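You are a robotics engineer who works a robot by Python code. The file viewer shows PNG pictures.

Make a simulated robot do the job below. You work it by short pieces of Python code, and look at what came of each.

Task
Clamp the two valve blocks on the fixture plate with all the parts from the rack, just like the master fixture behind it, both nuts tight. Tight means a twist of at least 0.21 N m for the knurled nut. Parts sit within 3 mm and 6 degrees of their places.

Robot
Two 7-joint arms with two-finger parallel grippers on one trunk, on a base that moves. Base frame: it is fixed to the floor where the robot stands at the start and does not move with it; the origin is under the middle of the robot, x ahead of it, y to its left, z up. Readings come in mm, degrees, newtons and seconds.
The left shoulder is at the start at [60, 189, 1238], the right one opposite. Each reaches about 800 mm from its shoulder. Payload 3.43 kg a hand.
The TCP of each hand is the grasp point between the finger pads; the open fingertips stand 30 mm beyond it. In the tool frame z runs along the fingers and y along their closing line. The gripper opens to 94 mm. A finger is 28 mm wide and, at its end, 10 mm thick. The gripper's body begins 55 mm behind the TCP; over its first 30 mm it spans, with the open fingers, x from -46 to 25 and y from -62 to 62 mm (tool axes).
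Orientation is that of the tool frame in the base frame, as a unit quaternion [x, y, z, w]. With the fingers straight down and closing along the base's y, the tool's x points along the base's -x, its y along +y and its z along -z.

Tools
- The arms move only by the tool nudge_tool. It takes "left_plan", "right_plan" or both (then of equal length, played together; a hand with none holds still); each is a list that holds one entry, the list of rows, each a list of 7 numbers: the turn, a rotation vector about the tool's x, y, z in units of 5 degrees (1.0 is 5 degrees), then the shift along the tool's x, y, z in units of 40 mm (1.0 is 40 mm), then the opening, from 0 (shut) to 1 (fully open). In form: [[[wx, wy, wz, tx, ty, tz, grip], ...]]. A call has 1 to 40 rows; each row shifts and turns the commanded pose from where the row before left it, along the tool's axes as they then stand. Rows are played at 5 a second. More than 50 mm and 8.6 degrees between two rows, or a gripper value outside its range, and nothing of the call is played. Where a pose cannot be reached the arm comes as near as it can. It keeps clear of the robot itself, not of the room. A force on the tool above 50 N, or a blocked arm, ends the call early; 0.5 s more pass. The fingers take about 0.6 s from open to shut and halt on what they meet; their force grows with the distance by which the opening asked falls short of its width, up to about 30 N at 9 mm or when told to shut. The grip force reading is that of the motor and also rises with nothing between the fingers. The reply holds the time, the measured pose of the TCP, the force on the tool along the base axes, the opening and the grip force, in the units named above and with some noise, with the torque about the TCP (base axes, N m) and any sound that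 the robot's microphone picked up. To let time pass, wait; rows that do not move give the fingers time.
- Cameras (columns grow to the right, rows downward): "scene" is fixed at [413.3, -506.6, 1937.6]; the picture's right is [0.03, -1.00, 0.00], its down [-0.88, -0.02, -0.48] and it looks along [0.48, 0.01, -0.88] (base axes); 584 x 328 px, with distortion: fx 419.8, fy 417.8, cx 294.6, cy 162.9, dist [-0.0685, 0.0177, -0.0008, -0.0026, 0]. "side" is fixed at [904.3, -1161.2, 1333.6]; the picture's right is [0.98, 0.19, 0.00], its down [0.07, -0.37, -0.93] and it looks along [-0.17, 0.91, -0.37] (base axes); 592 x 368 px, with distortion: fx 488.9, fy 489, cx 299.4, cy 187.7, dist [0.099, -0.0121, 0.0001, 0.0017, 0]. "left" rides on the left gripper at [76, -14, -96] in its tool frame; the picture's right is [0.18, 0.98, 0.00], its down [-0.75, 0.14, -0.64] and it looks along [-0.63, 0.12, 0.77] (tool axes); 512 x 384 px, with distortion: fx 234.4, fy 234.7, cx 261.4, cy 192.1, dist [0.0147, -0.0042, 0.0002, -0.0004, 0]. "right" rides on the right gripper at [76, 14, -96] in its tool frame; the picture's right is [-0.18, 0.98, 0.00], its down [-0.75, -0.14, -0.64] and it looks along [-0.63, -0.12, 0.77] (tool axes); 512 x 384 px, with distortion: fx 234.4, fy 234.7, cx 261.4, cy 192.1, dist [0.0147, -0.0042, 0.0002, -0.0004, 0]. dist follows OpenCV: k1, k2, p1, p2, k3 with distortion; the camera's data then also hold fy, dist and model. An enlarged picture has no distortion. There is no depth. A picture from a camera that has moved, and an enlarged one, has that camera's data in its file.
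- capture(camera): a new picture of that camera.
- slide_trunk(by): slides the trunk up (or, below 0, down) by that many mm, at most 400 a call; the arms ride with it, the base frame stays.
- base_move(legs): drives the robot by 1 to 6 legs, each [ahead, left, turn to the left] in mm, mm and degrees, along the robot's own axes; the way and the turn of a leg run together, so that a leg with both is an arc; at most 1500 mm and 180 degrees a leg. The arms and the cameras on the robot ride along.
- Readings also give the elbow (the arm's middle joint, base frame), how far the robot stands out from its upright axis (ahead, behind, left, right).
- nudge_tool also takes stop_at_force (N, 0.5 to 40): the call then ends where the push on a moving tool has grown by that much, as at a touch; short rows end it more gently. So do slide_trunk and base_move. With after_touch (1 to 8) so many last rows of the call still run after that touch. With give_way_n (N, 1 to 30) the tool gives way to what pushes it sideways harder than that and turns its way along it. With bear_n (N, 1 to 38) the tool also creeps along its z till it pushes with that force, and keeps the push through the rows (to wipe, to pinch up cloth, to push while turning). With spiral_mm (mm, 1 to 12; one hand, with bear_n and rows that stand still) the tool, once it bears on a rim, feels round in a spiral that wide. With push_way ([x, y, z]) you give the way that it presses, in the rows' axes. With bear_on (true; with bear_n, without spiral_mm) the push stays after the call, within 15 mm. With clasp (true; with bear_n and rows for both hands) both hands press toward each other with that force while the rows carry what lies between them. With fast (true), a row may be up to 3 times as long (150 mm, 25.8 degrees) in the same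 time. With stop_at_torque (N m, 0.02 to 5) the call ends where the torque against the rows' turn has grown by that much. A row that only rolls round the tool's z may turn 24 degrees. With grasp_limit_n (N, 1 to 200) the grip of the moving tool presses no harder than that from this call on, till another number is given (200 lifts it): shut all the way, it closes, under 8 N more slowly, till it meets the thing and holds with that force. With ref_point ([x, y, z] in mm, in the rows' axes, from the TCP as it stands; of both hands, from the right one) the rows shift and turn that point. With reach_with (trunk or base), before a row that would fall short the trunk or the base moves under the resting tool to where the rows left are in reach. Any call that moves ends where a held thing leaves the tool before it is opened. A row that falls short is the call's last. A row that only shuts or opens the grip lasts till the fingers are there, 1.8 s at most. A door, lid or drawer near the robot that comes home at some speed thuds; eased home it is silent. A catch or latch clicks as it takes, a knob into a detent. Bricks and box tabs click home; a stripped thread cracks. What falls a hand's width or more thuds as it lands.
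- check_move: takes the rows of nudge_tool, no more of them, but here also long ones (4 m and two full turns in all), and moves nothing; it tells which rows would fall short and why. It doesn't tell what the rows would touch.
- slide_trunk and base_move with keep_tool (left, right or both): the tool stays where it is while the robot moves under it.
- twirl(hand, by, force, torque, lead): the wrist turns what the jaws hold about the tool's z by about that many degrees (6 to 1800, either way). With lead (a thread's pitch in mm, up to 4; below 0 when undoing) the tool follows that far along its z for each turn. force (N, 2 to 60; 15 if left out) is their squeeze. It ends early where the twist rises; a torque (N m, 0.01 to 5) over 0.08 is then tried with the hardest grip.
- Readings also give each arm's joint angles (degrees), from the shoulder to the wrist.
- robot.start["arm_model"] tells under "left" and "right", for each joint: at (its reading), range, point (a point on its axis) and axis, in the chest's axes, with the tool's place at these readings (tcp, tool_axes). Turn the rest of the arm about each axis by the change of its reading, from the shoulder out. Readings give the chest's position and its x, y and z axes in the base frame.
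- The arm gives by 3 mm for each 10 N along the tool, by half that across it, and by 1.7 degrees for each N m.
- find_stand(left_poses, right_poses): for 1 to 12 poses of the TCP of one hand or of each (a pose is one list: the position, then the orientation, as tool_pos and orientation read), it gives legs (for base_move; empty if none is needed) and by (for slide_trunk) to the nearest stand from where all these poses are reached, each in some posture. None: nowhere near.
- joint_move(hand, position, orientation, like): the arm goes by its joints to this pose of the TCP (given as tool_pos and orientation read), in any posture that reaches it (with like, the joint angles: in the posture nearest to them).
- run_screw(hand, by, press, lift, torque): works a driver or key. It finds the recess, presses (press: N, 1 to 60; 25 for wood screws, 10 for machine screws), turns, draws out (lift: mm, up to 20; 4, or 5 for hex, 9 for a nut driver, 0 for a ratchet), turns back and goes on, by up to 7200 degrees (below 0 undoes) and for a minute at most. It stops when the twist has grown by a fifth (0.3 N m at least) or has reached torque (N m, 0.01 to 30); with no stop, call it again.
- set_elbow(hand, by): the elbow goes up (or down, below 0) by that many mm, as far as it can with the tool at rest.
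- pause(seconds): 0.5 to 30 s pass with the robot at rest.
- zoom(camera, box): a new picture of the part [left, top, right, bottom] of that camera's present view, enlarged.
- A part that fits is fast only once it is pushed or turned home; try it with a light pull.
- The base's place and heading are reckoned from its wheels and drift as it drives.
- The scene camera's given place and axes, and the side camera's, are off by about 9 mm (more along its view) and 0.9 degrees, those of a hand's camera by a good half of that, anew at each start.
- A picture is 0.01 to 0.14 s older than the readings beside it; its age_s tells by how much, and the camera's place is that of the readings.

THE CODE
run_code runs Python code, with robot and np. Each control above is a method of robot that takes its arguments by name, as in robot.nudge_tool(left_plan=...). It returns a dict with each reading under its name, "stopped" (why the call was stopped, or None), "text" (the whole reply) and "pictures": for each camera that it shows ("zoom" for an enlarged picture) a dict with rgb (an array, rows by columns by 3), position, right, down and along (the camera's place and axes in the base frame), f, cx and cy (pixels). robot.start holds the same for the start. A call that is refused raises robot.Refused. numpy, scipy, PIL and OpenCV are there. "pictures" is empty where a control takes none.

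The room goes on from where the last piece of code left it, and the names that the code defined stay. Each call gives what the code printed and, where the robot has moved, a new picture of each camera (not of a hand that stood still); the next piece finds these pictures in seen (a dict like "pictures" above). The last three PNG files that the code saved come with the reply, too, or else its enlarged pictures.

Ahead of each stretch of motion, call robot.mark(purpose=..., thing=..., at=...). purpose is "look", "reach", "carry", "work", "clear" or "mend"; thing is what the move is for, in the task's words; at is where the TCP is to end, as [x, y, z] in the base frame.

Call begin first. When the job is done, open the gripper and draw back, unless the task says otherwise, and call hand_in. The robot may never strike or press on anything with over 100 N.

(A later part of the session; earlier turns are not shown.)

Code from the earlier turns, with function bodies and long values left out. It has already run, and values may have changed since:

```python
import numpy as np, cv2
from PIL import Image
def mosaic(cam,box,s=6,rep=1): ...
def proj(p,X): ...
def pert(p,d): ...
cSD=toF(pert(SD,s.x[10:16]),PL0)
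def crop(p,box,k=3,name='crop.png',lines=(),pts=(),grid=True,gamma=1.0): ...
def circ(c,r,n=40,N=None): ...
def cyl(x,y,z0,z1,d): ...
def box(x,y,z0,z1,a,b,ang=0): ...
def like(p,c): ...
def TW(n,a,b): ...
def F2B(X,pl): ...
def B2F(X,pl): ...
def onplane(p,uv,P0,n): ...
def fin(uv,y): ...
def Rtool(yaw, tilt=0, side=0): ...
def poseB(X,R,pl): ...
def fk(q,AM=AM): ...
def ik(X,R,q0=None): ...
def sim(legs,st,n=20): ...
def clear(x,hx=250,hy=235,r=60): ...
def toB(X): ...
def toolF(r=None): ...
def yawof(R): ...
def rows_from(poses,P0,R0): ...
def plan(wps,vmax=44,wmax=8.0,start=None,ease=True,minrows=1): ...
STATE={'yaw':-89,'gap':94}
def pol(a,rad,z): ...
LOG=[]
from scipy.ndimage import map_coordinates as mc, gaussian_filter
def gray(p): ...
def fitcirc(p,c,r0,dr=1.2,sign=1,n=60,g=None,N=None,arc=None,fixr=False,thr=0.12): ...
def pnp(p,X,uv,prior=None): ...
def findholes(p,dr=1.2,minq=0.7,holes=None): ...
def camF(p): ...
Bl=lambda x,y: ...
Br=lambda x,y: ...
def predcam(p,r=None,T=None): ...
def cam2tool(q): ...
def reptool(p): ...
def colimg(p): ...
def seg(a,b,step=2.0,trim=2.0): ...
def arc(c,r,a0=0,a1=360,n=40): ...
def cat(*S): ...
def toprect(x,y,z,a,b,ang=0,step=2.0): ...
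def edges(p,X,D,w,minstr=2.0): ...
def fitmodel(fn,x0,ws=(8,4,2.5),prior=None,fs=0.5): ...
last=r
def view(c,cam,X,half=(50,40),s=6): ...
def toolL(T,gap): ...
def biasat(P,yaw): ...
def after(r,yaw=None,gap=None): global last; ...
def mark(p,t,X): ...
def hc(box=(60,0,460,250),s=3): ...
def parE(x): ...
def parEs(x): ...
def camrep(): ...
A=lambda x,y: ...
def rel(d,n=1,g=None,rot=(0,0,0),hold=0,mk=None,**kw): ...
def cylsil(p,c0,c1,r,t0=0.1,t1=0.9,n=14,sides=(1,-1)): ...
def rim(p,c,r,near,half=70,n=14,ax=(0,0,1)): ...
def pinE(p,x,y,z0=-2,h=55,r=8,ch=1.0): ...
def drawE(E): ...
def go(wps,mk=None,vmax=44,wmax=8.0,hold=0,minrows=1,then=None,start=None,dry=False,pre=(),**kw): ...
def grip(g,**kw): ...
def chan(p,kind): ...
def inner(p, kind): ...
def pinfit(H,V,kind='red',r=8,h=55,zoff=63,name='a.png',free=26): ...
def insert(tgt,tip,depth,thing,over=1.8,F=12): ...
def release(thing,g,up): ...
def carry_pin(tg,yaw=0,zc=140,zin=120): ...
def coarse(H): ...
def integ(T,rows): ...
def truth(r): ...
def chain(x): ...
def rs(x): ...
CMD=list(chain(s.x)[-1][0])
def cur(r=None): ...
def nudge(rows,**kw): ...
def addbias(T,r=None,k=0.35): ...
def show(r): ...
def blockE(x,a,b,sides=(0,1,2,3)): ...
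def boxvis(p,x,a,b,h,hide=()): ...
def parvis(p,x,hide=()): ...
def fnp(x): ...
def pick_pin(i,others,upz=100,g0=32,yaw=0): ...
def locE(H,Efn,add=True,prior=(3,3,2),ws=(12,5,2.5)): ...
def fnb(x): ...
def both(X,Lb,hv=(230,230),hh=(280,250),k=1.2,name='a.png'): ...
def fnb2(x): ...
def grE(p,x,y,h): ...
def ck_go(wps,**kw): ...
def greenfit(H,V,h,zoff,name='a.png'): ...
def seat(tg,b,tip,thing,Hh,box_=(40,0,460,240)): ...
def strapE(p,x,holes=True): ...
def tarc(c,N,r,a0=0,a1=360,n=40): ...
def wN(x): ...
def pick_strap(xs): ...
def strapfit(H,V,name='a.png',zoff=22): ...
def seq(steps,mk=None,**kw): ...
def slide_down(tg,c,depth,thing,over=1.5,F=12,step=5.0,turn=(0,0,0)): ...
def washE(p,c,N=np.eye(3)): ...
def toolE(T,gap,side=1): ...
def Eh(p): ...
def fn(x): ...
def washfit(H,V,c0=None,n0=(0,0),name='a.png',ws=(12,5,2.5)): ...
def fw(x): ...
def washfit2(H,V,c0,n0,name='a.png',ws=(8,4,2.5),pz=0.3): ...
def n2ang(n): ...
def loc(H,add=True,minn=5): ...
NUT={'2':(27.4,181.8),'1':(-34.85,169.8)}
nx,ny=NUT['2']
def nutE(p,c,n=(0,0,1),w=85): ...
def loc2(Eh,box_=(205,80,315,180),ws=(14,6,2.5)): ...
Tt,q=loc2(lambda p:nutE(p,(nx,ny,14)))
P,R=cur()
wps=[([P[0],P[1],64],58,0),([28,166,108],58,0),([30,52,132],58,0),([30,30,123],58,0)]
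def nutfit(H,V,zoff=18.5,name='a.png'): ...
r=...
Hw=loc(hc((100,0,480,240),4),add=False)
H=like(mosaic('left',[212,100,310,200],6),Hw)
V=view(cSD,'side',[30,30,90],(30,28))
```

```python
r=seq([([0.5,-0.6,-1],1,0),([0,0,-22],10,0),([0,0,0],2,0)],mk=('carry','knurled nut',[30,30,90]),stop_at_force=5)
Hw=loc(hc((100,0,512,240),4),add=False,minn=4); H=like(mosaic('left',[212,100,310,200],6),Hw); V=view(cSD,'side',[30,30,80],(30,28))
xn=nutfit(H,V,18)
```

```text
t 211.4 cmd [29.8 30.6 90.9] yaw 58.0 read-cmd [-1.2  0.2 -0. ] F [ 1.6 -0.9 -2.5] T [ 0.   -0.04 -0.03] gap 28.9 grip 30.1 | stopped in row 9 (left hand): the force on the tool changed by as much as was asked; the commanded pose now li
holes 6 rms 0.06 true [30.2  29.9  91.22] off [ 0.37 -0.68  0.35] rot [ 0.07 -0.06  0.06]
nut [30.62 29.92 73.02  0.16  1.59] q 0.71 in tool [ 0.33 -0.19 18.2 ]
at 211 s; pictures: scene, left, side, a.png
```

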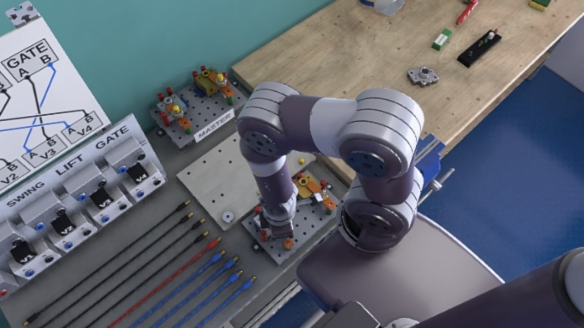

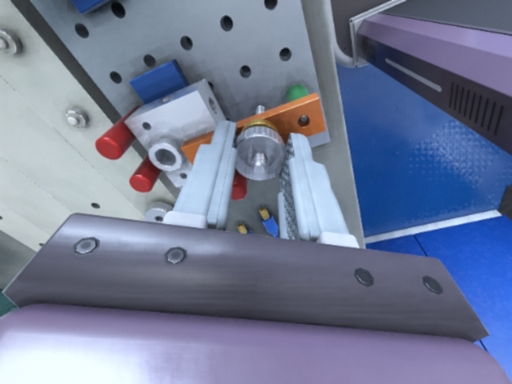

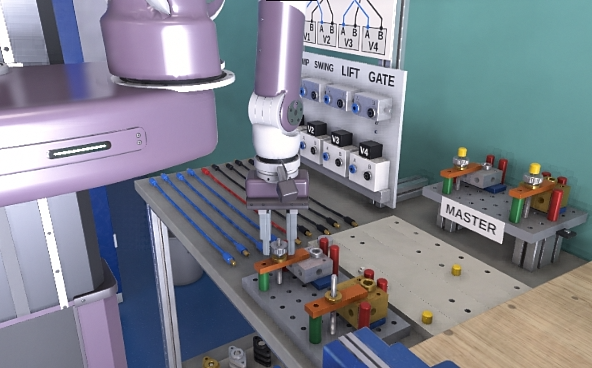

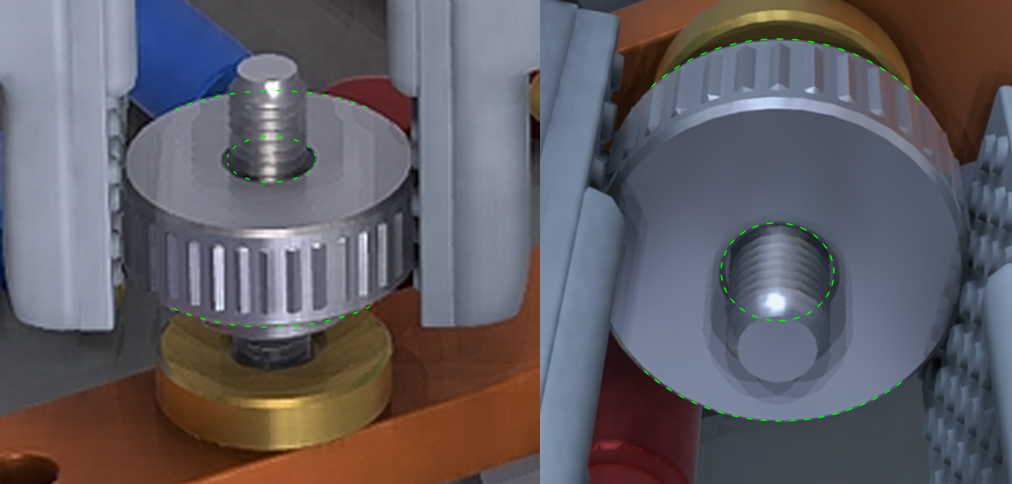

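```python
def twirl(by,**kw):
    r=robot.twirl(hand='left',by=by,**kw); 
    global last
    last=r; CMD[:]=toolF(r); STATE['gap']=r['left_finger_gap']
    ja=r['left_joint angles']; y=yawof(CMD[1]); ref=ja[0]+ja[6]+ja[4]-90; STATE['yaw']=y+360*np.round((ref-y)/360)
    LOG.append(r['text']); show(r); print(ja); return r
mark('work','knurled nut',[30,30,86])
r=twirl(720,force=15,torque=0.3,lead=1.25)
V=view(cSD,'side',[30,30,70],(30,28)); uv=proj(V,[30,30,68])[0]
crop(V,[uv[0]-130,uv[1]-100,uv[0]+130,uv[1]+100],2.5,'a.png',lines=[circ((30,30,70.5),14.6)],grid=False)
```

```text
t 249.6 cmd [28.7 30.5 89.3] yaw -122.9 read-cmd [0. 0. 0.] F [-0.6  0.3  0.7] T [0.03 0.01 0.01] gap 45.7 grip 0.0 
    ['fingers rolled: 720.0', 'strokes: 5']
[113.5, 24.6, 72.1, 97.8, 0.9, -14.6, -147.1]
at 250 s; pictures: scene, left, side, a.png
```

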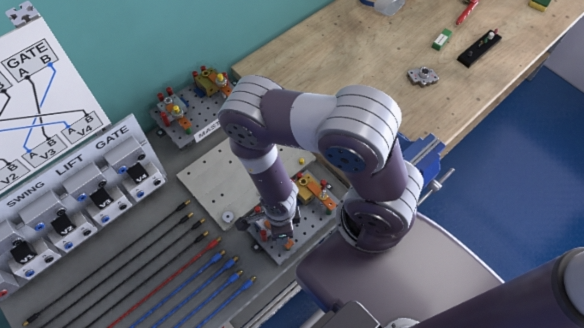

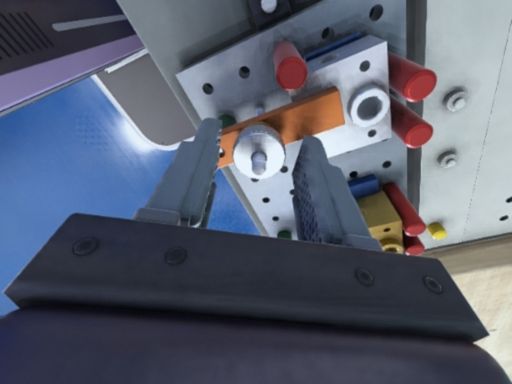

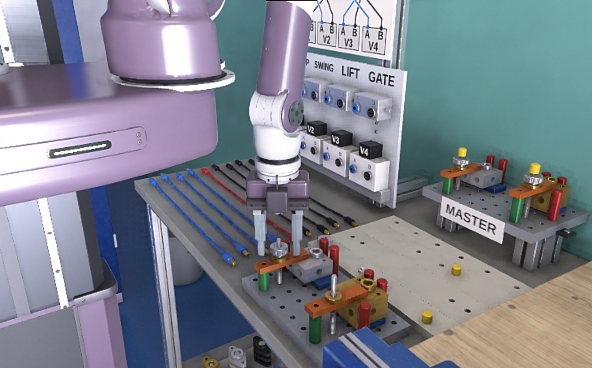

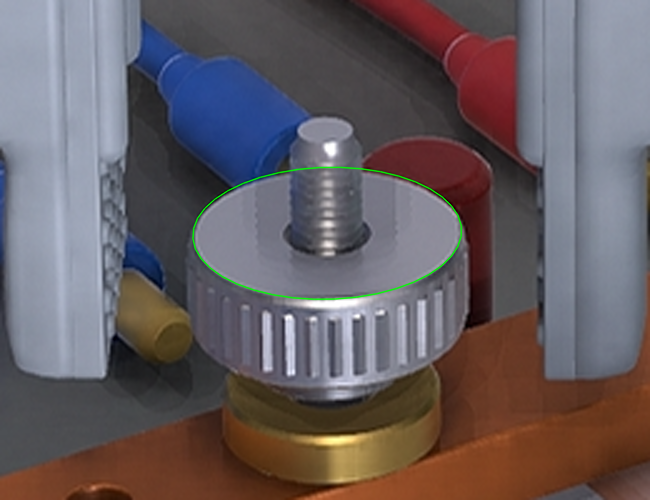

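```python
mark('work','knurled nut',[30,30,86])
r=twirl(1080,force=15,torque=0.3,lead=1.25); print(r['stopped'])
V=view(cSD,'side',[30,30,70],(30,28)); uv=proj(V,[30,30,64])[0]
crop(V,[uv[0]-150,uv[1]-100,uv[0]+150,uv[1]+100],2.5,'a.png',lines=[circ((30,30,68),14.6)],grid=False)
```

```text
t 324.2 cmd [29.6 30.5 88.8] yaw -66.5 read-cmd [0. 0. 0.] F [ 0.3 -0.6  0.7] T [ 0.02 -0.02  0.01] gap 44.1 grip 0.1 | it turns too hard, or the strokes slip, at about 0.27 N m
    ['fingers rolled: 991.0', 'strokes: 8', 'stopped: it turns too hard, or the strokes slip, at about 0.27 N m']
[113.6, 32.5, 62.0, 104.3, 0.7, -18.7, -90.7]
it turns too hard, or the strokes slip, at about 0.27 N m
at 324 s; pictures: scene, left, side, a.png
```

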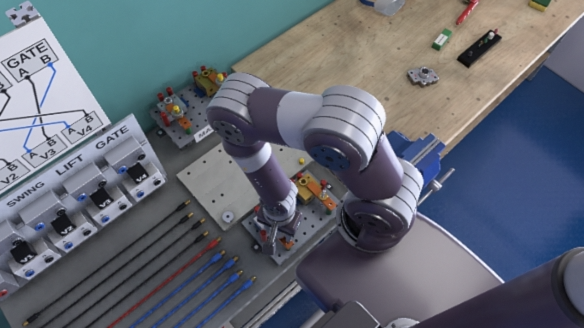

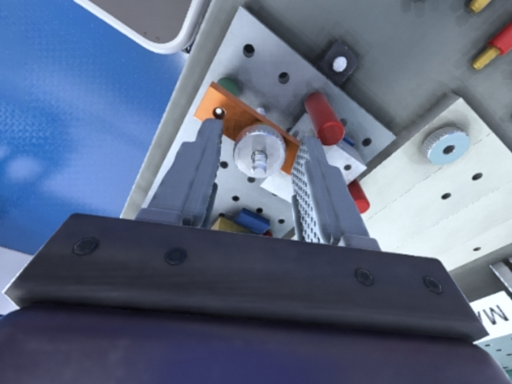

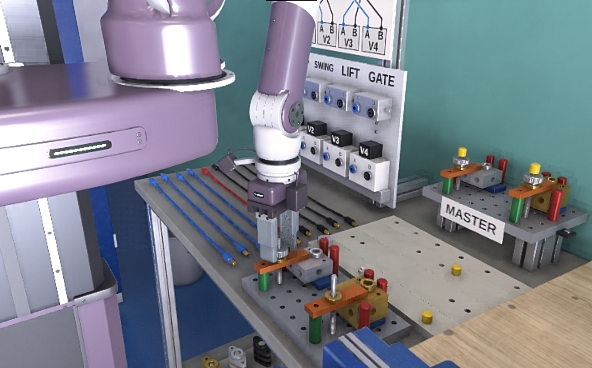

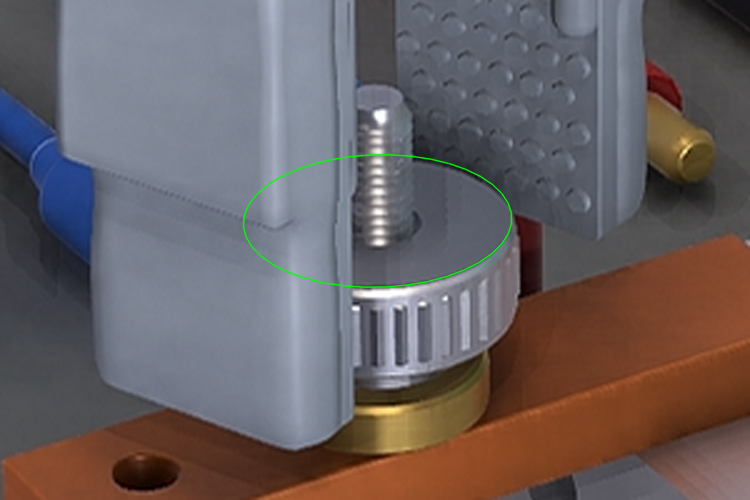

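```python
mark('work','knurled nut',cur()[0])
r=grip(0)
r=after(nudge([[0,0,0.5,0,0,0,0]]*6+[[0,0,0,0,0,0,0]]*2,stop_at_torque=0.34)); print(r['left_joint angles'])
tq=[r['left_wrist_torque'][2]]
for k in range(2):
    r=robot.pause(seconds=0.5); last=r; tq.append(r['left_wrist_torque'][2])
print(tq,r['left_force'])
V=view(cSD,'side',[30,30,70],(30,28)); uv=proj(V,[30,30,64])[0]
crop(V,[uv[0]-150,uv[1]-100,uv[0]+150,uv[1]+100],1.5,'a.png',lines=[circ((30,30,68),14.6)],grid=False)
```

```text
t 324.8 cmd [29.6 30.5 88.8] yaw -66.5 read-cmd [0.1 0.1 0.3] F [ 0.6 -1.5  0. ] T [-0.    0.01  0.  ] gap 28.4 grip 30.5 
t 328.1 cmd [29.6 30.5 88.8] yaw -81.5 read-cmd [0.3 0.1 0.2] F [ 1.1 -1.6  1.9] T [ 0.04 -0.03  0.15] gap 28.5 grip 30.3 
[113.5, 32.6, 61.8, 104.4, 0.8, -18.8, -105.3]
[0.15, 0.12, 0.09] [-0.2, -2.2, 2.1]
at 329 s; pictures: scene, left, side, a.png
```

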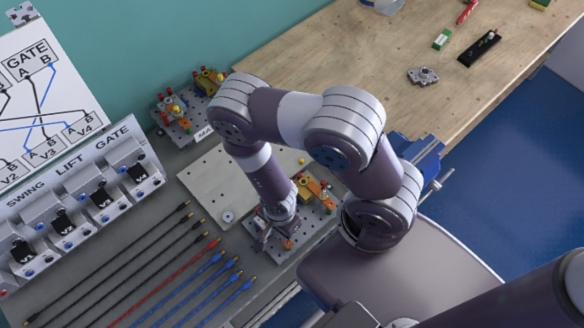

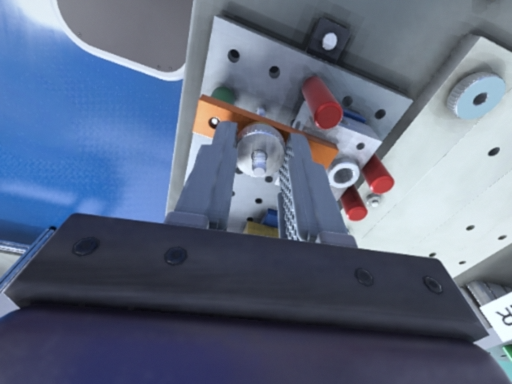

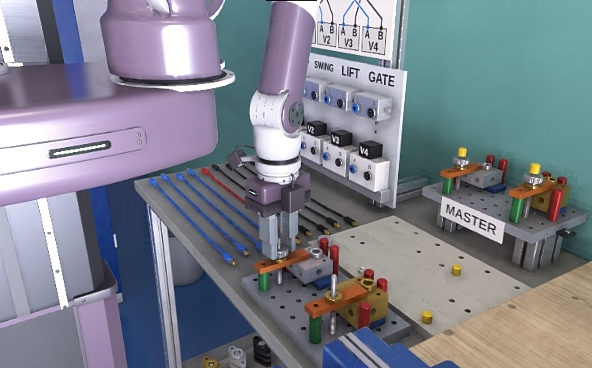

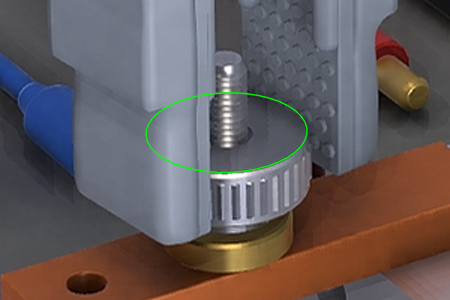

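```python
V0=V
r=after(nudge([[0,0,1.0,0,0,0,0]]*3,stop_at_torque=0.18)); print(r['stopped']); print(r['left_wrist_torque'],r['left_joint angles'])
V=view(cSD,'side',[30,30,70],(30,28))
a=crop(V0,[uv[0]-30,uv[1]-60,uv[0]+80,uv[1]+60],4,None,grid=False); c=crop(V,[uv[0]-30,uv[1]-60,uv[0]+80,uv[1]+60],4,None,grid=False)
Image.fromarray(np.hstack([a,c])).save('a.png')
```

```text
t 329.9 cmd [29.6 30.5 88.8] yaw -83.7 read-cmd [-0.1  0.2  0.2] F [ 1.7 -2.2  2. ] T [-0.03 -0.01 -0.12] gap 28.5 grip 30.0 | stopped in row 2 (left hand): the torque grew by the amount asked; the commanded pose is now the measured one
stopped in row 2 (left hand): the torque grew by the amount asked; the commanded pose is now the measured one
[-0.03, 0.01, -0.12] [113.6, 32.7, 61.7, 104.4, 0.7, -18.7, -108.0]
at 330 s; pictures: scene, side, a.png
```

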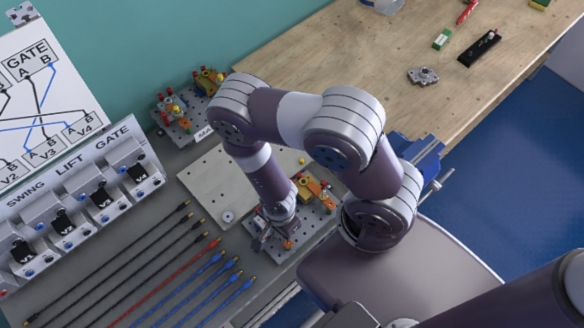

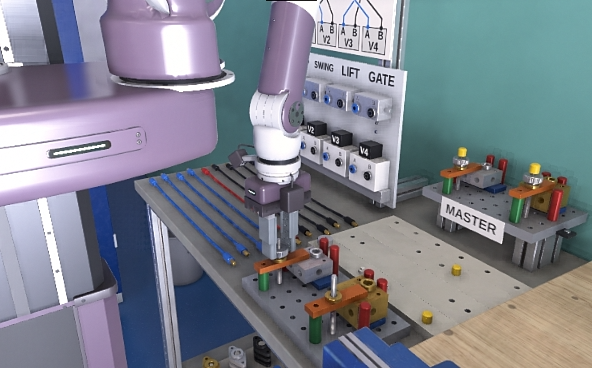

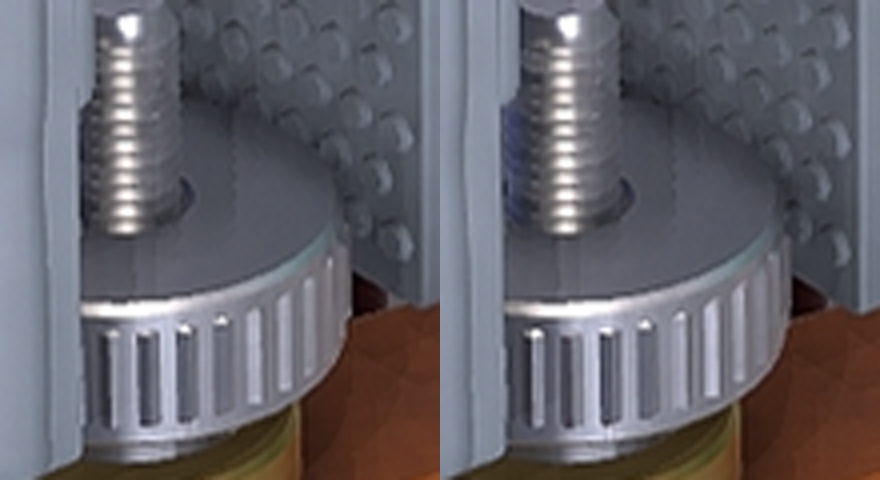

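```python
def knurl(V,c,zmid):
    d=V['position'][:2]-np.array(c); a0=np.degrees(np.arctan2(d[1],d[0])); A_=np.arange(-2,50,0.1)+a0
    s=0
    for z in np.arange(zmid-3,zmid+3.1,1):
        X=np.c_[c[0]+15*np.cos(np.radians(A_)),c[1]+15*np.sin(np.radians(A_)),z+0*A_]; u=proj(V,X); s=s+mc(V['rgb'].astype(float).mean(2),[u[:,1],u[:,0]],order=1)
    s=(s-gaussian_filter(s,50))*np.hanning(len(s)); ns=np.arange(24,60); Z_=[(s*np.exp(-1j*np.radians(A_)*n)).sum() for n in ns]
    return int(ns[np.argmax(np.abs(Z_))]), round(float(-np.degrees(np.angle(Z_[12]))/36%10),1)
print(knurl(V0,(30,30),62.5),knurl(V,(30,30),62.5))
V0=V
r=after(nudge([[0,0,1.0,0,0,0,0]]*3,stop_at_torque=0.7)); print(r['left_wrist_torque'],r['left_joint angles'])
V=view(cSD,'side',[30,30,70],(30,28)); print(knurl(V,(30,30),62.5))
a=crop(V0,[uv[0]-60,uv[1]-60,uv[0]+80,uv[1]+60],4,None,grid=False); c=crop(V,[uv[0]-60,uv[1]-60,uv[0]+80,uv[1]+60],4,None,grid=False)
Image.fromarray(np.hstack([a,c])).save('a.png')
```

```text
(30, 1.4) (30, 7.6)
t 331.0 cmd [29.6 30.5 88.8] yaw -98.7 read-cmd [-1.6  1.7 -0.3] F [-0.   0.4 -0.4] T [ 0.01 -0.01  0.3 ] gap 28.5 grip 30.0 
[0.0, -0.01, 0.3] [113.7, 32.7, 61.5, 104.5, 0.8, -18.7, -122.4]
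(30, 5.9)
at 331 s; pictures: scene, left, side, a.png
```

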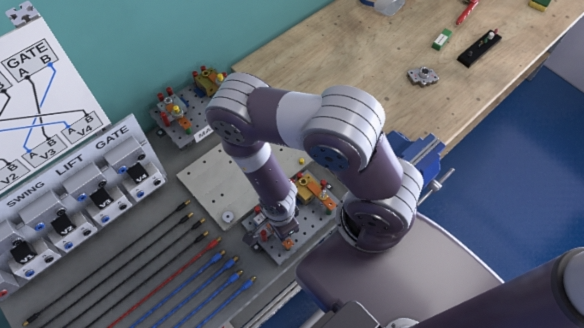

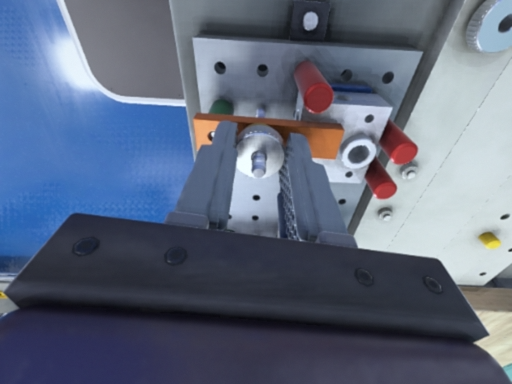

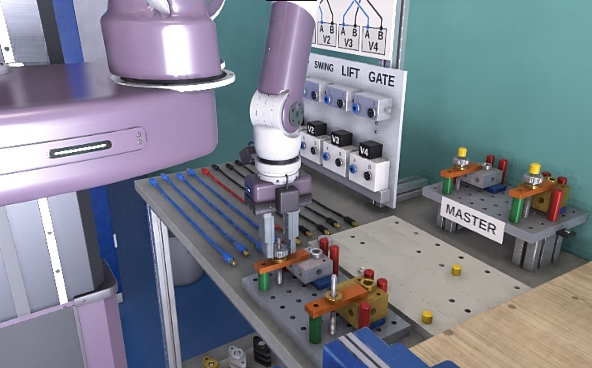

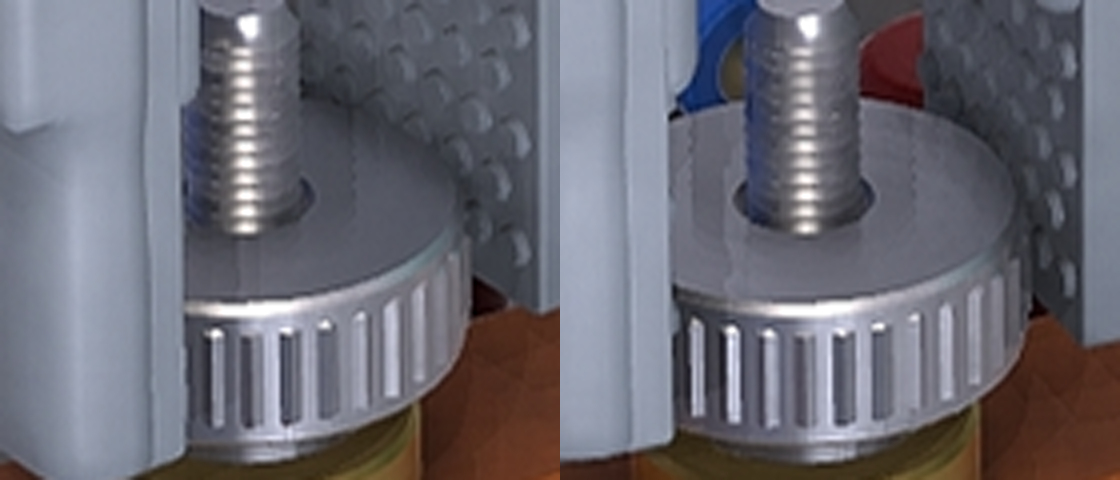

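```python
tq=[]
for k in range(2):
    r=robot.pause(seconds=0.5); last=r; tq.append(r['left_wrist_torque'][2])
print(tq,r['left_joint angles'])
V=view(cSD,'side',[30,30,70],(30,28)); print(knurl(V,(30,30),62.5))
Image.fromarray(V['rgb']).save('a.png')
```

```text
[0.15, 0.16] [113.7, 32.7, 61.5, 104.5, 0.8, -18.7, -122.8]
(30, 5.0)
at 332 s; pictures: scene, side, a.png
```

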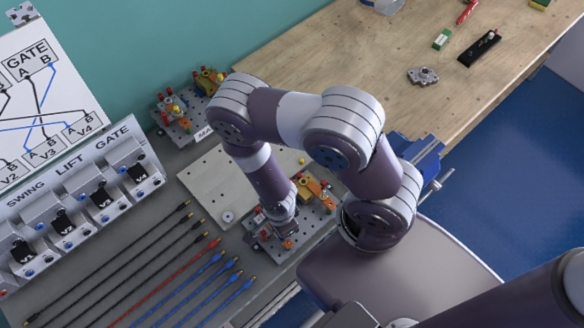

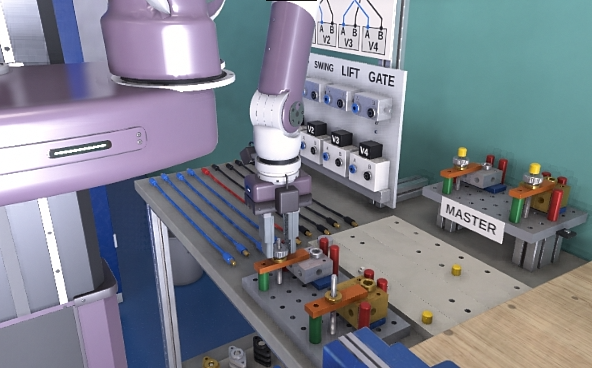

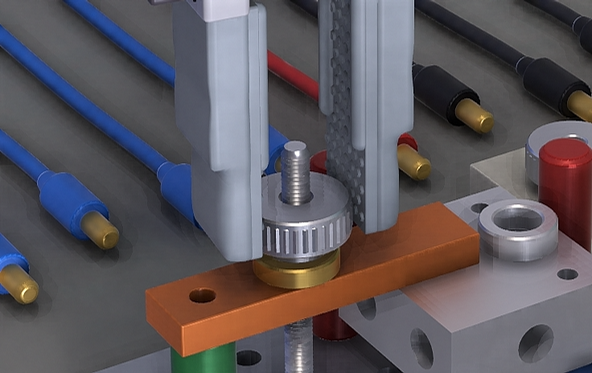

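```python
def tighten(deg,step=4.0,guard=0.5,n=3,c=(30,30),zm=62.5):
    global last
    k=int(round(deg/step)); r=nudge([[0,0,deg/k/5,0,0,0,0]]*k,stop_at_torque=guard); after(r)
    tq=[r['left_wrist_torque'][2]]; ja=[r['left_joint angles'][6]]
    for i in range(n):
        r=robot.pause(seconds=0.5); last=r; tq.append(r['left_wrist_torque'][2]); ja.append(r['left_joint angles'][6])
    V=view(cSD,'side',[*c,zm+6],(30,28)); Image.fromarray(V['rgb']).save('a.png'); print('twist',tq,'J7',ja,'knurl',knurl(V,c,zm)); return V
V=tighten(20)
```

```text
t 334.1 cmd [29.6 30.5 88.8] yaw -118.7 read-cmd [-1.9  2.2 -0.2] F [-0.6 -0.4  0.1] T [0.01 0.02 0.32] gap 28.6 grip 30.0 
twist [0.32, 0.21, 0.14, 0.1] J7 [-142.6, -142.9, -143.0, -143.0] knurl (30, 9.5)
at 336 s; pictures: scene, left, side, a.png
```

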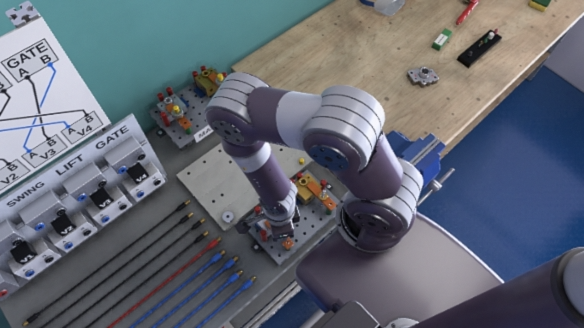

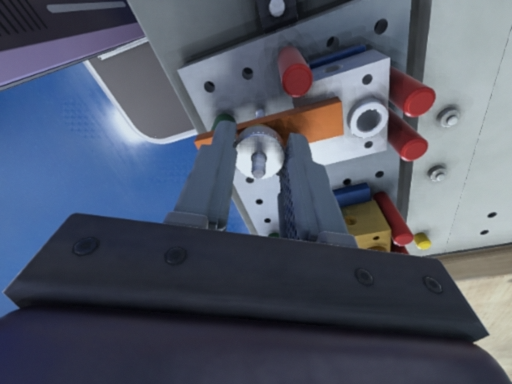

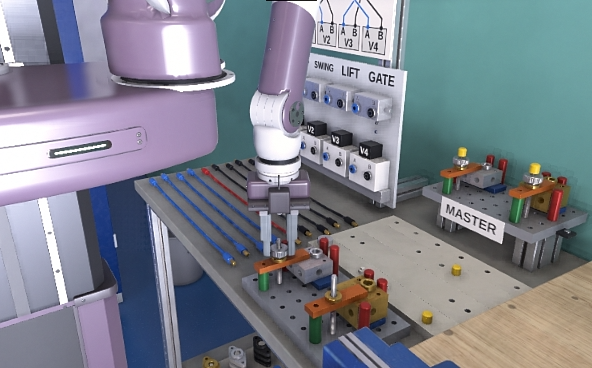

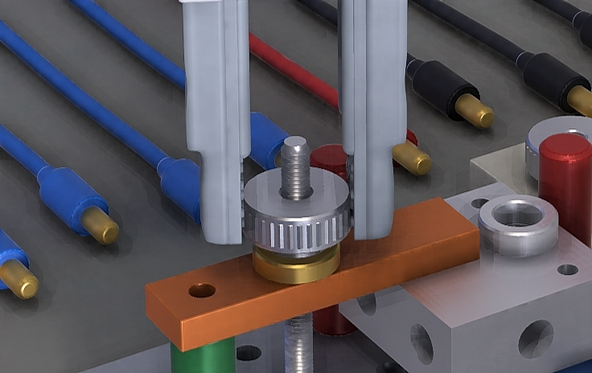

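```python
Hn=loc(hc((60,0,460,240),3),add=False); CMD[:]=cam2tool(Hn)
release('knurled nut',42,35)
P,R=cur(); nx,ny=NUT['1']; y0=STATE['yaw']
wps=[([P[0],P[1],120],y0,42),([18,62,128],y0+30,42),([-30,160,100],-10,42),([nx,ny,66],0,42)]
ck_go(wps,mk=('reach','knurled nut',[nx,ny,32.5]))
Tt,q=loc2(lambda p:nutE(p,(nx,ny,14)))
```

```text
holes 8 rms 0.06 true [29.18 30.67 88.85] off [-0.4   0.14  0.08] rot [0.09 0.35 0.3 ]
t 336.2 cmd [29.2 30.7 88.8] yaw -118.4 read-cmd [-1.   1.8  0.1] F [ 0.6 -0.7 -0.8] T [0.02 0.04 0.  ] gap 42.5 grip 0.0 
t 340.3 cmd [-34.8 169.8  66. ] yaw -0.0 read-cmd [ 0.3 -0.2 -1.8] F [0.6 0.4 0.6] T [0.01 0.04 0.03] gap 42.5 grip 0.0 
off [ 0.43 -0.47 -0.64] 0.5 true [-34.42 169.33  65.36]
at 340 s; pictures: scene, left, side, a.png
```

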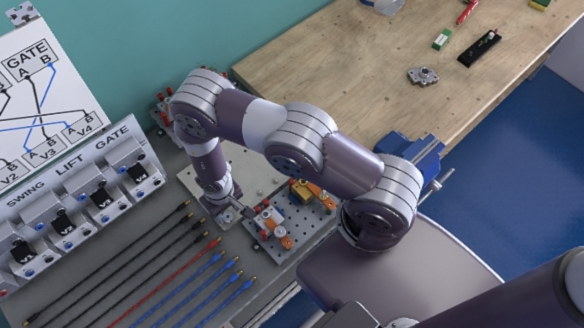

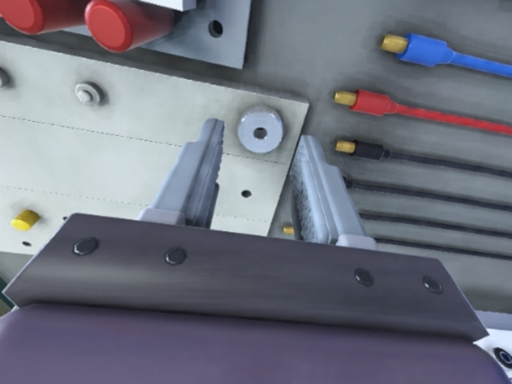

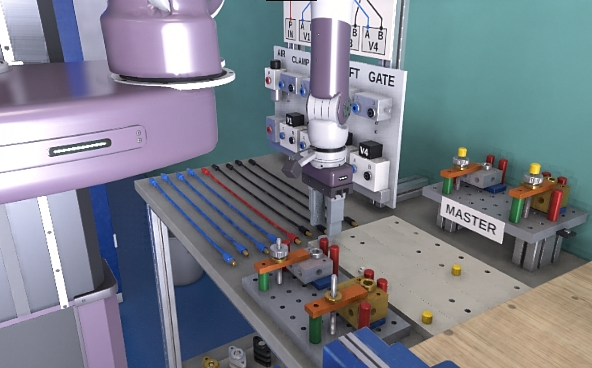

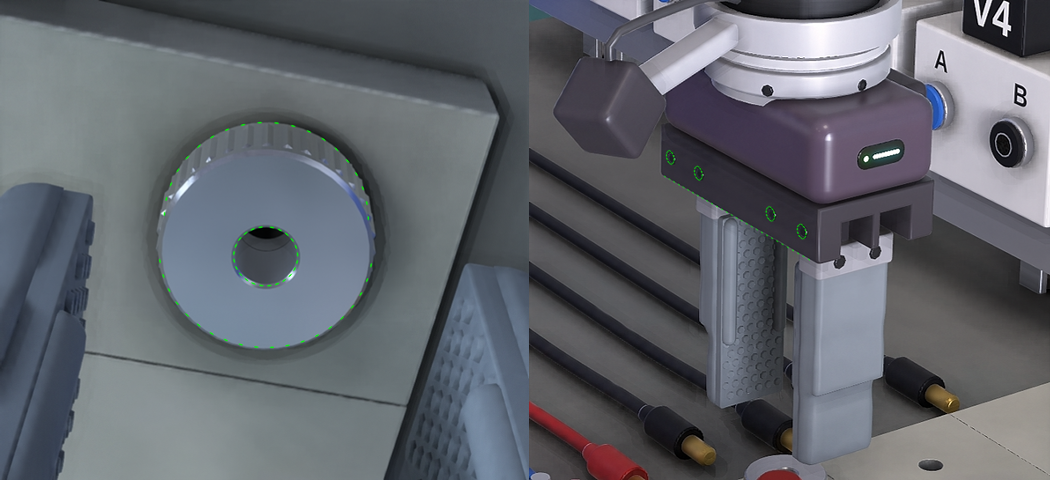

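```python
addbias(Tt)
r=go([([nx,ny,50],0,40),([nx,ny,32.5],0,38)],vmax=17,start=Tt,then=0)
assert 27<r['left_finger_gap']<31 and r['stopped'] is None
P,R=cur()
wps=[([P[0],P[1],66],0,0),([-18,160,114],8,0),([162,42,144],50,0),([180,30,135],53,0)]
ck_go(wps,mk=('carry','knurled nut',[180,30,103]))
Hw=loc(hc((60,0,480,240),4)); H=like(mosaic('left',[212,100,310,200],6),Hw); V=view(cSD,'side',[180,30,107],(30,28))
xn=nutfit(H,V)
```

```text
t 342.2 cmd [-35.1 170.1  32.9] yaw -0.0 read-cmd [-0.1  2.1 -1.3] F [0.1 0.4 0.7] T [-0.01  0.01  0.02] gap 29.0 grip 29.8 
t 344.8 cmd [180.  30. 135.] yaw 53.0 read-cmd [-3.5  1.8 -1.6] F [ 0.1 -0.8 -0.9] T [-0.01  0.01  0.01] gap 29.0 grip 30.4 
holes 5 rms 0.07 true [177.24  31.08 133.3 ] off [-2.76  1.08 -1.7 ] rot [-0.05 -0.23 -0.01]
nut [178.51  30.18 116.6    1.28   0.69] q 0.62 in tool [ 1.49 -0.02 16.71]
at 345 s; pictures: scene, left, side, a.png
```

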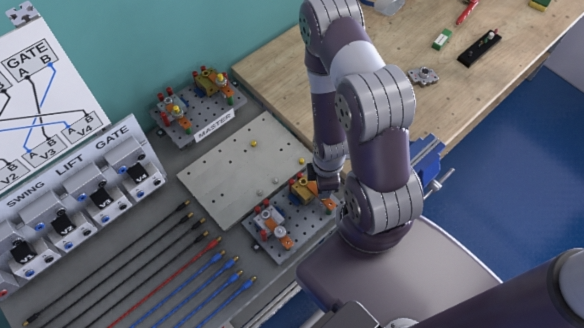

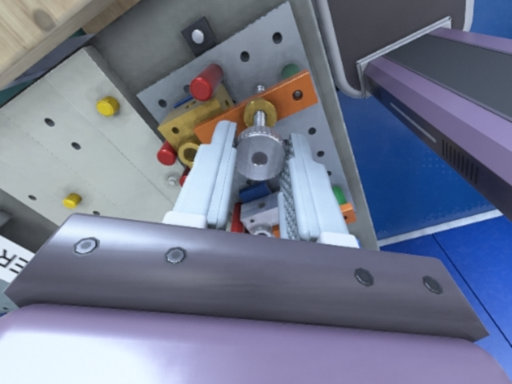

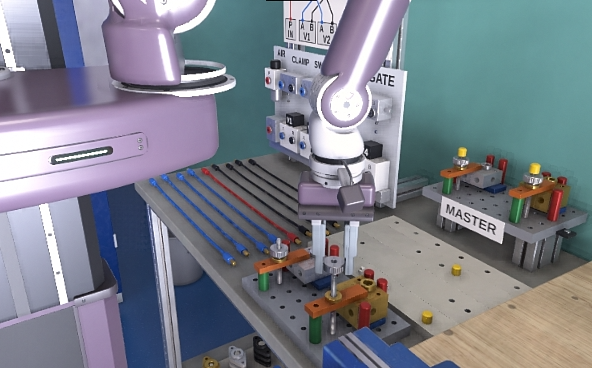

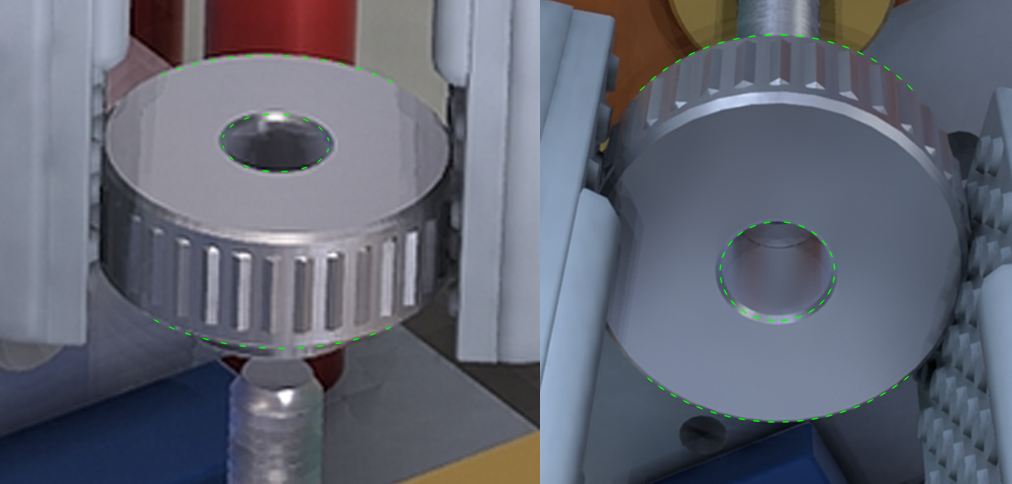

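```python
r=seq([([180-xn[0],30-xn[1],-1.5],1,0),([0,0,-12],4,0),([0,0,-16],4,0),([0,0,-4.5],3,0),([0,0,0],2,0)],mk=('carry','knurled nut',[180,30,102]),stop_at_force=6)
Hw=loc(hc((60,0,480,240),4),add=False,minn=4); H=like(mosaic('left',[212,100,310,200],6),Hw); V=view(cSD,'side',[180,30,85],(30,28))
xn=nutfit(H,V,16.7)
```

```text
t 346.3 cmd [180.5  30.2 127.1] yaw 53.0 read-cmd [0.8 1.2 0. ] F [-0.9 -0.5 -0.3] T [0.02 0.04 0.04] gap 29.0 grip 29.7 | stopped in row 5 (left hand): the force on the tool changed by as much as was asked; the commanded pose now li
holes 5 rms 0.04 true [181.52  30.3  127.35] off [0.99 0.1  0.3 ] rot [-0.07 -0.09 -0.1 ]
nut [182.79  29.34 110.61   2.02   1.91] q 0.71 in tool [ 1.53  0.01 16.75]
at 346 s; pictures: scene, left, side, a.png
```

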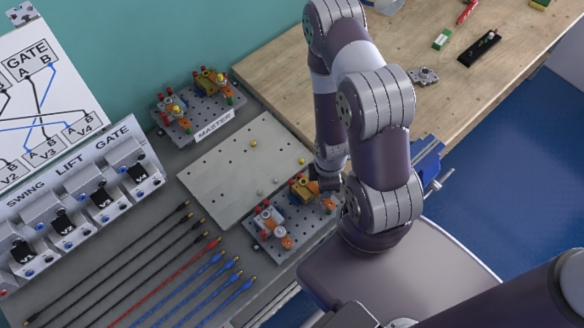

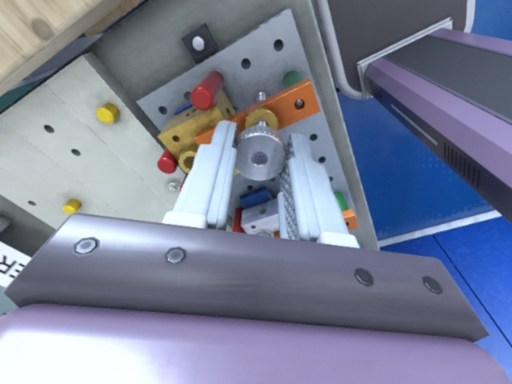

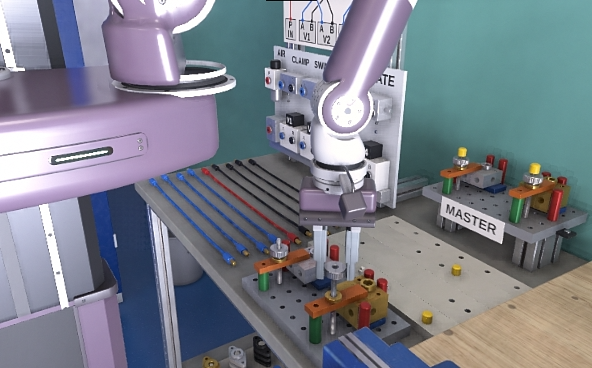

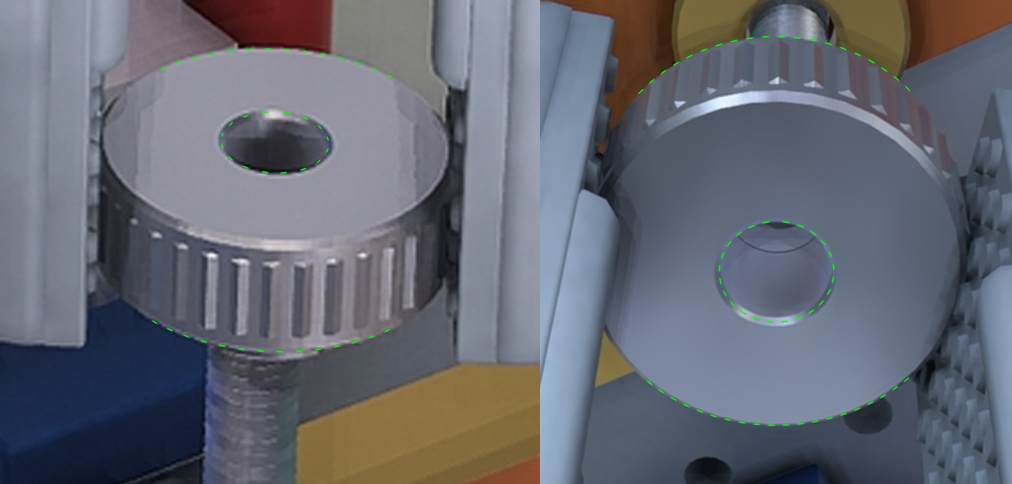

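```python
r=seq([([180-xn[0],30-xn[1],1.5],2,0)],mk=('mend','knurled nut'))
Hw=loc(hc((60,0,480,240),4),add=False,minn=4); H=like(mosaic('left',[212,100,310,200],6),Hw); V=view(cSD,'side',[180,30,102],(30,28))
xn=nutfit(H,V,16.7)
```

```text
t 347.8 cmd [177.7  30.9 128.6] yaw 53.0 read-cmd [-0.2 -0.   1.2] F [-0.2  0.9 -0.1] T [ 0.02 -0.01 -0.02] gap 29.0 grip 29.9 
holes 5 rms 0.06 true [178.59  31.14 128.92] off [0.85 0.29 0.37] rot [-0.07 -0.18 -0.06]
nut [179.85  30.23 112.12   1.96   1.82] q 0.75 in tool [ 1.48 -0.01 16.81]
at 348 s; pictures: scene, side, a.png
```

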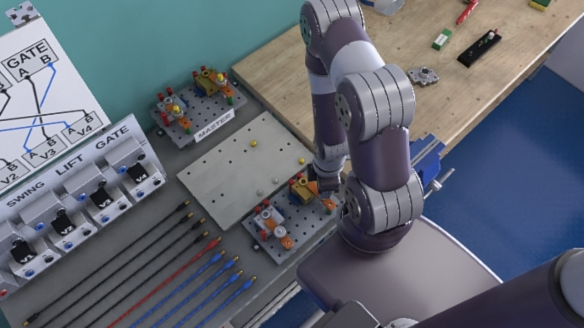

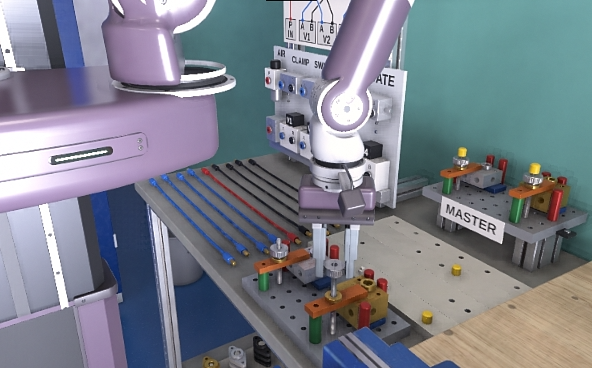

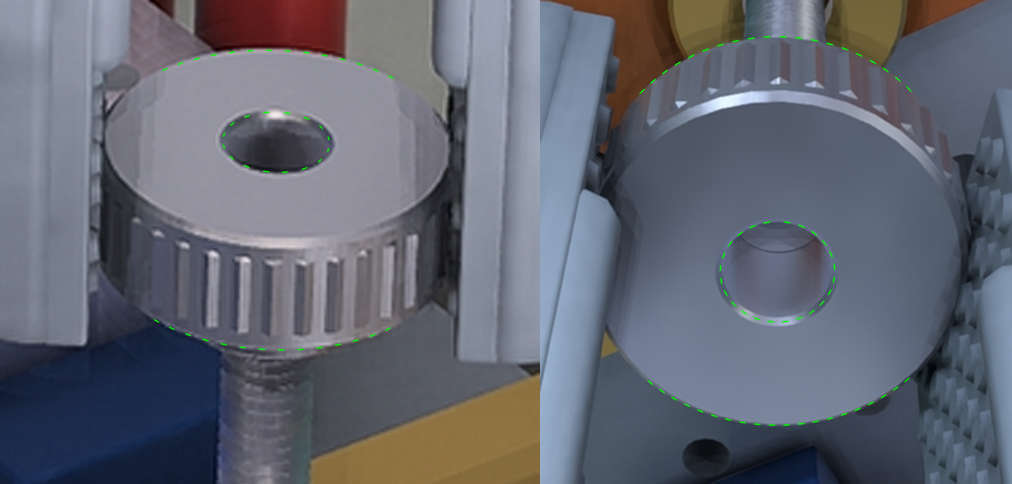

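```python
r=seq([([0.4,-0.5,-1.0],1,0),([0,0,-8],3,0),([0,0,-15],4,0),([0,0,-6],3,0),([0,0,0],2,0)],mk=('carry','knurled nut',[180,30,102]),stop_at_force=8)
Hw=loc(hc((60,0,480,240),4),add=False,minn=4); H=like(mosaic('left',[212,100,310,200],6),Hw); V=view(cSD,'side',[180,30,85],(30,28))
xn=nutfit(H,V,16.7)
```

```text
t 350.6 cmd [178.1  30.4 101.8] yaw 53.0 read-cmd [0.1 0.3 0. ] F [-2.  -1.6 -1.8] T [-0.04  0.01 -0.01] gap 29.0 grip 29.7 | stopped in row 11 (left hand): the force on the tool changed by as much as was asked; the commanded pose now l
holes 5 rms 0.06 true [179.18  30.6  102.1 ] off [1.04 0.25 0.35] rot [-0.22 -0.26 -0.09]
nut [180.25  29.76  84.9    1.04   0.32] q 0.67 in tool [ 1.24  0.03 17.21]
at 351 s; pictures: scene, left, side, a.png
```

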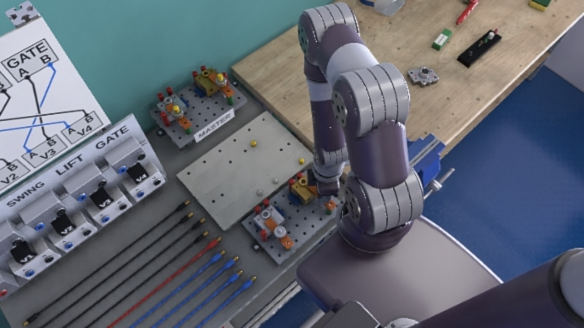

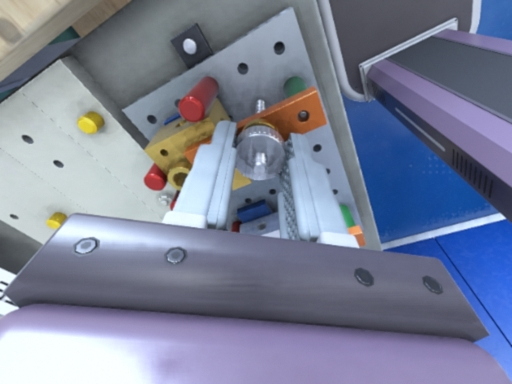

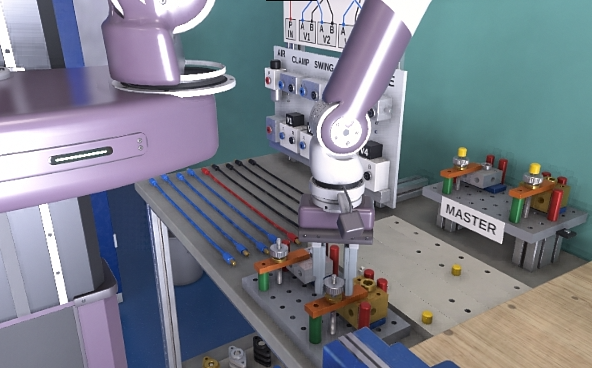

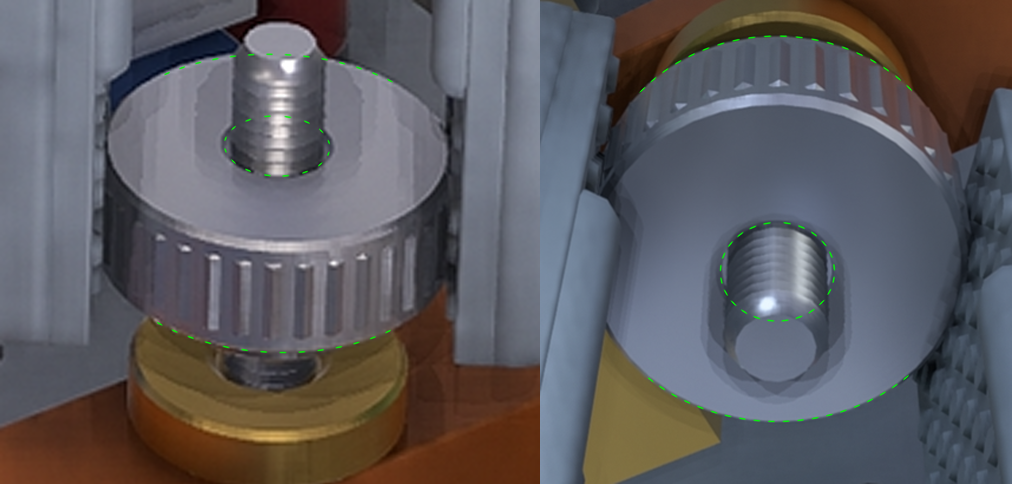

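```python
mark('work','knurled nut',[180,30,97])
grip(37)
r=seq([([0.7,-0.9,0],1,37)])
r=twirl(1800,force=20,torque=0.33,lead=1.25); print(r['stopped'])
V=view(cSD,'side',[180,30,78],(30,28)); uv=proj(V,[180,30,76])[0]
crop(V,[uv[0]-150,uv[1]-110,uv[0]+150,uv[1]+110],2,'a.png',lines=[circ((180,30,80),14.6)],grid=False)
```

```text
t 351.2 cmd [178.1  30.4 101.8] yaw 53.0 read-cmd [1.1 0.8 0.6] F [ 0.2  0.4 -1. ] T [ 0.01 -0.01  0.  ] gap 36.9 grip 0.1 
t 351.6 cmd [178.8  29.5 101.8] yaw 53.0 read-cmd [-0.1  0.5  0.1] F [-0.8 -0.2  0. ] T [-0.    0.01 -0.01] gap 36.9 grip 0.1 
t 409.8 cmd [179.9  29.9  98.4] yaw -167.8 read-cmd [0. 0. 0.] F [-0.4  0.1  0.2] T [ 0.04 -0.03  0.01] gap 45.5 grip 0.1 
    ['fingers rolled: 1120.0', 'strokes: 7']
[65.7, 34.2, 54.8, 112.2, 1.7, -21.6, -144.9]
None
at 410 s; pictures: scene, left, side, a.png
```

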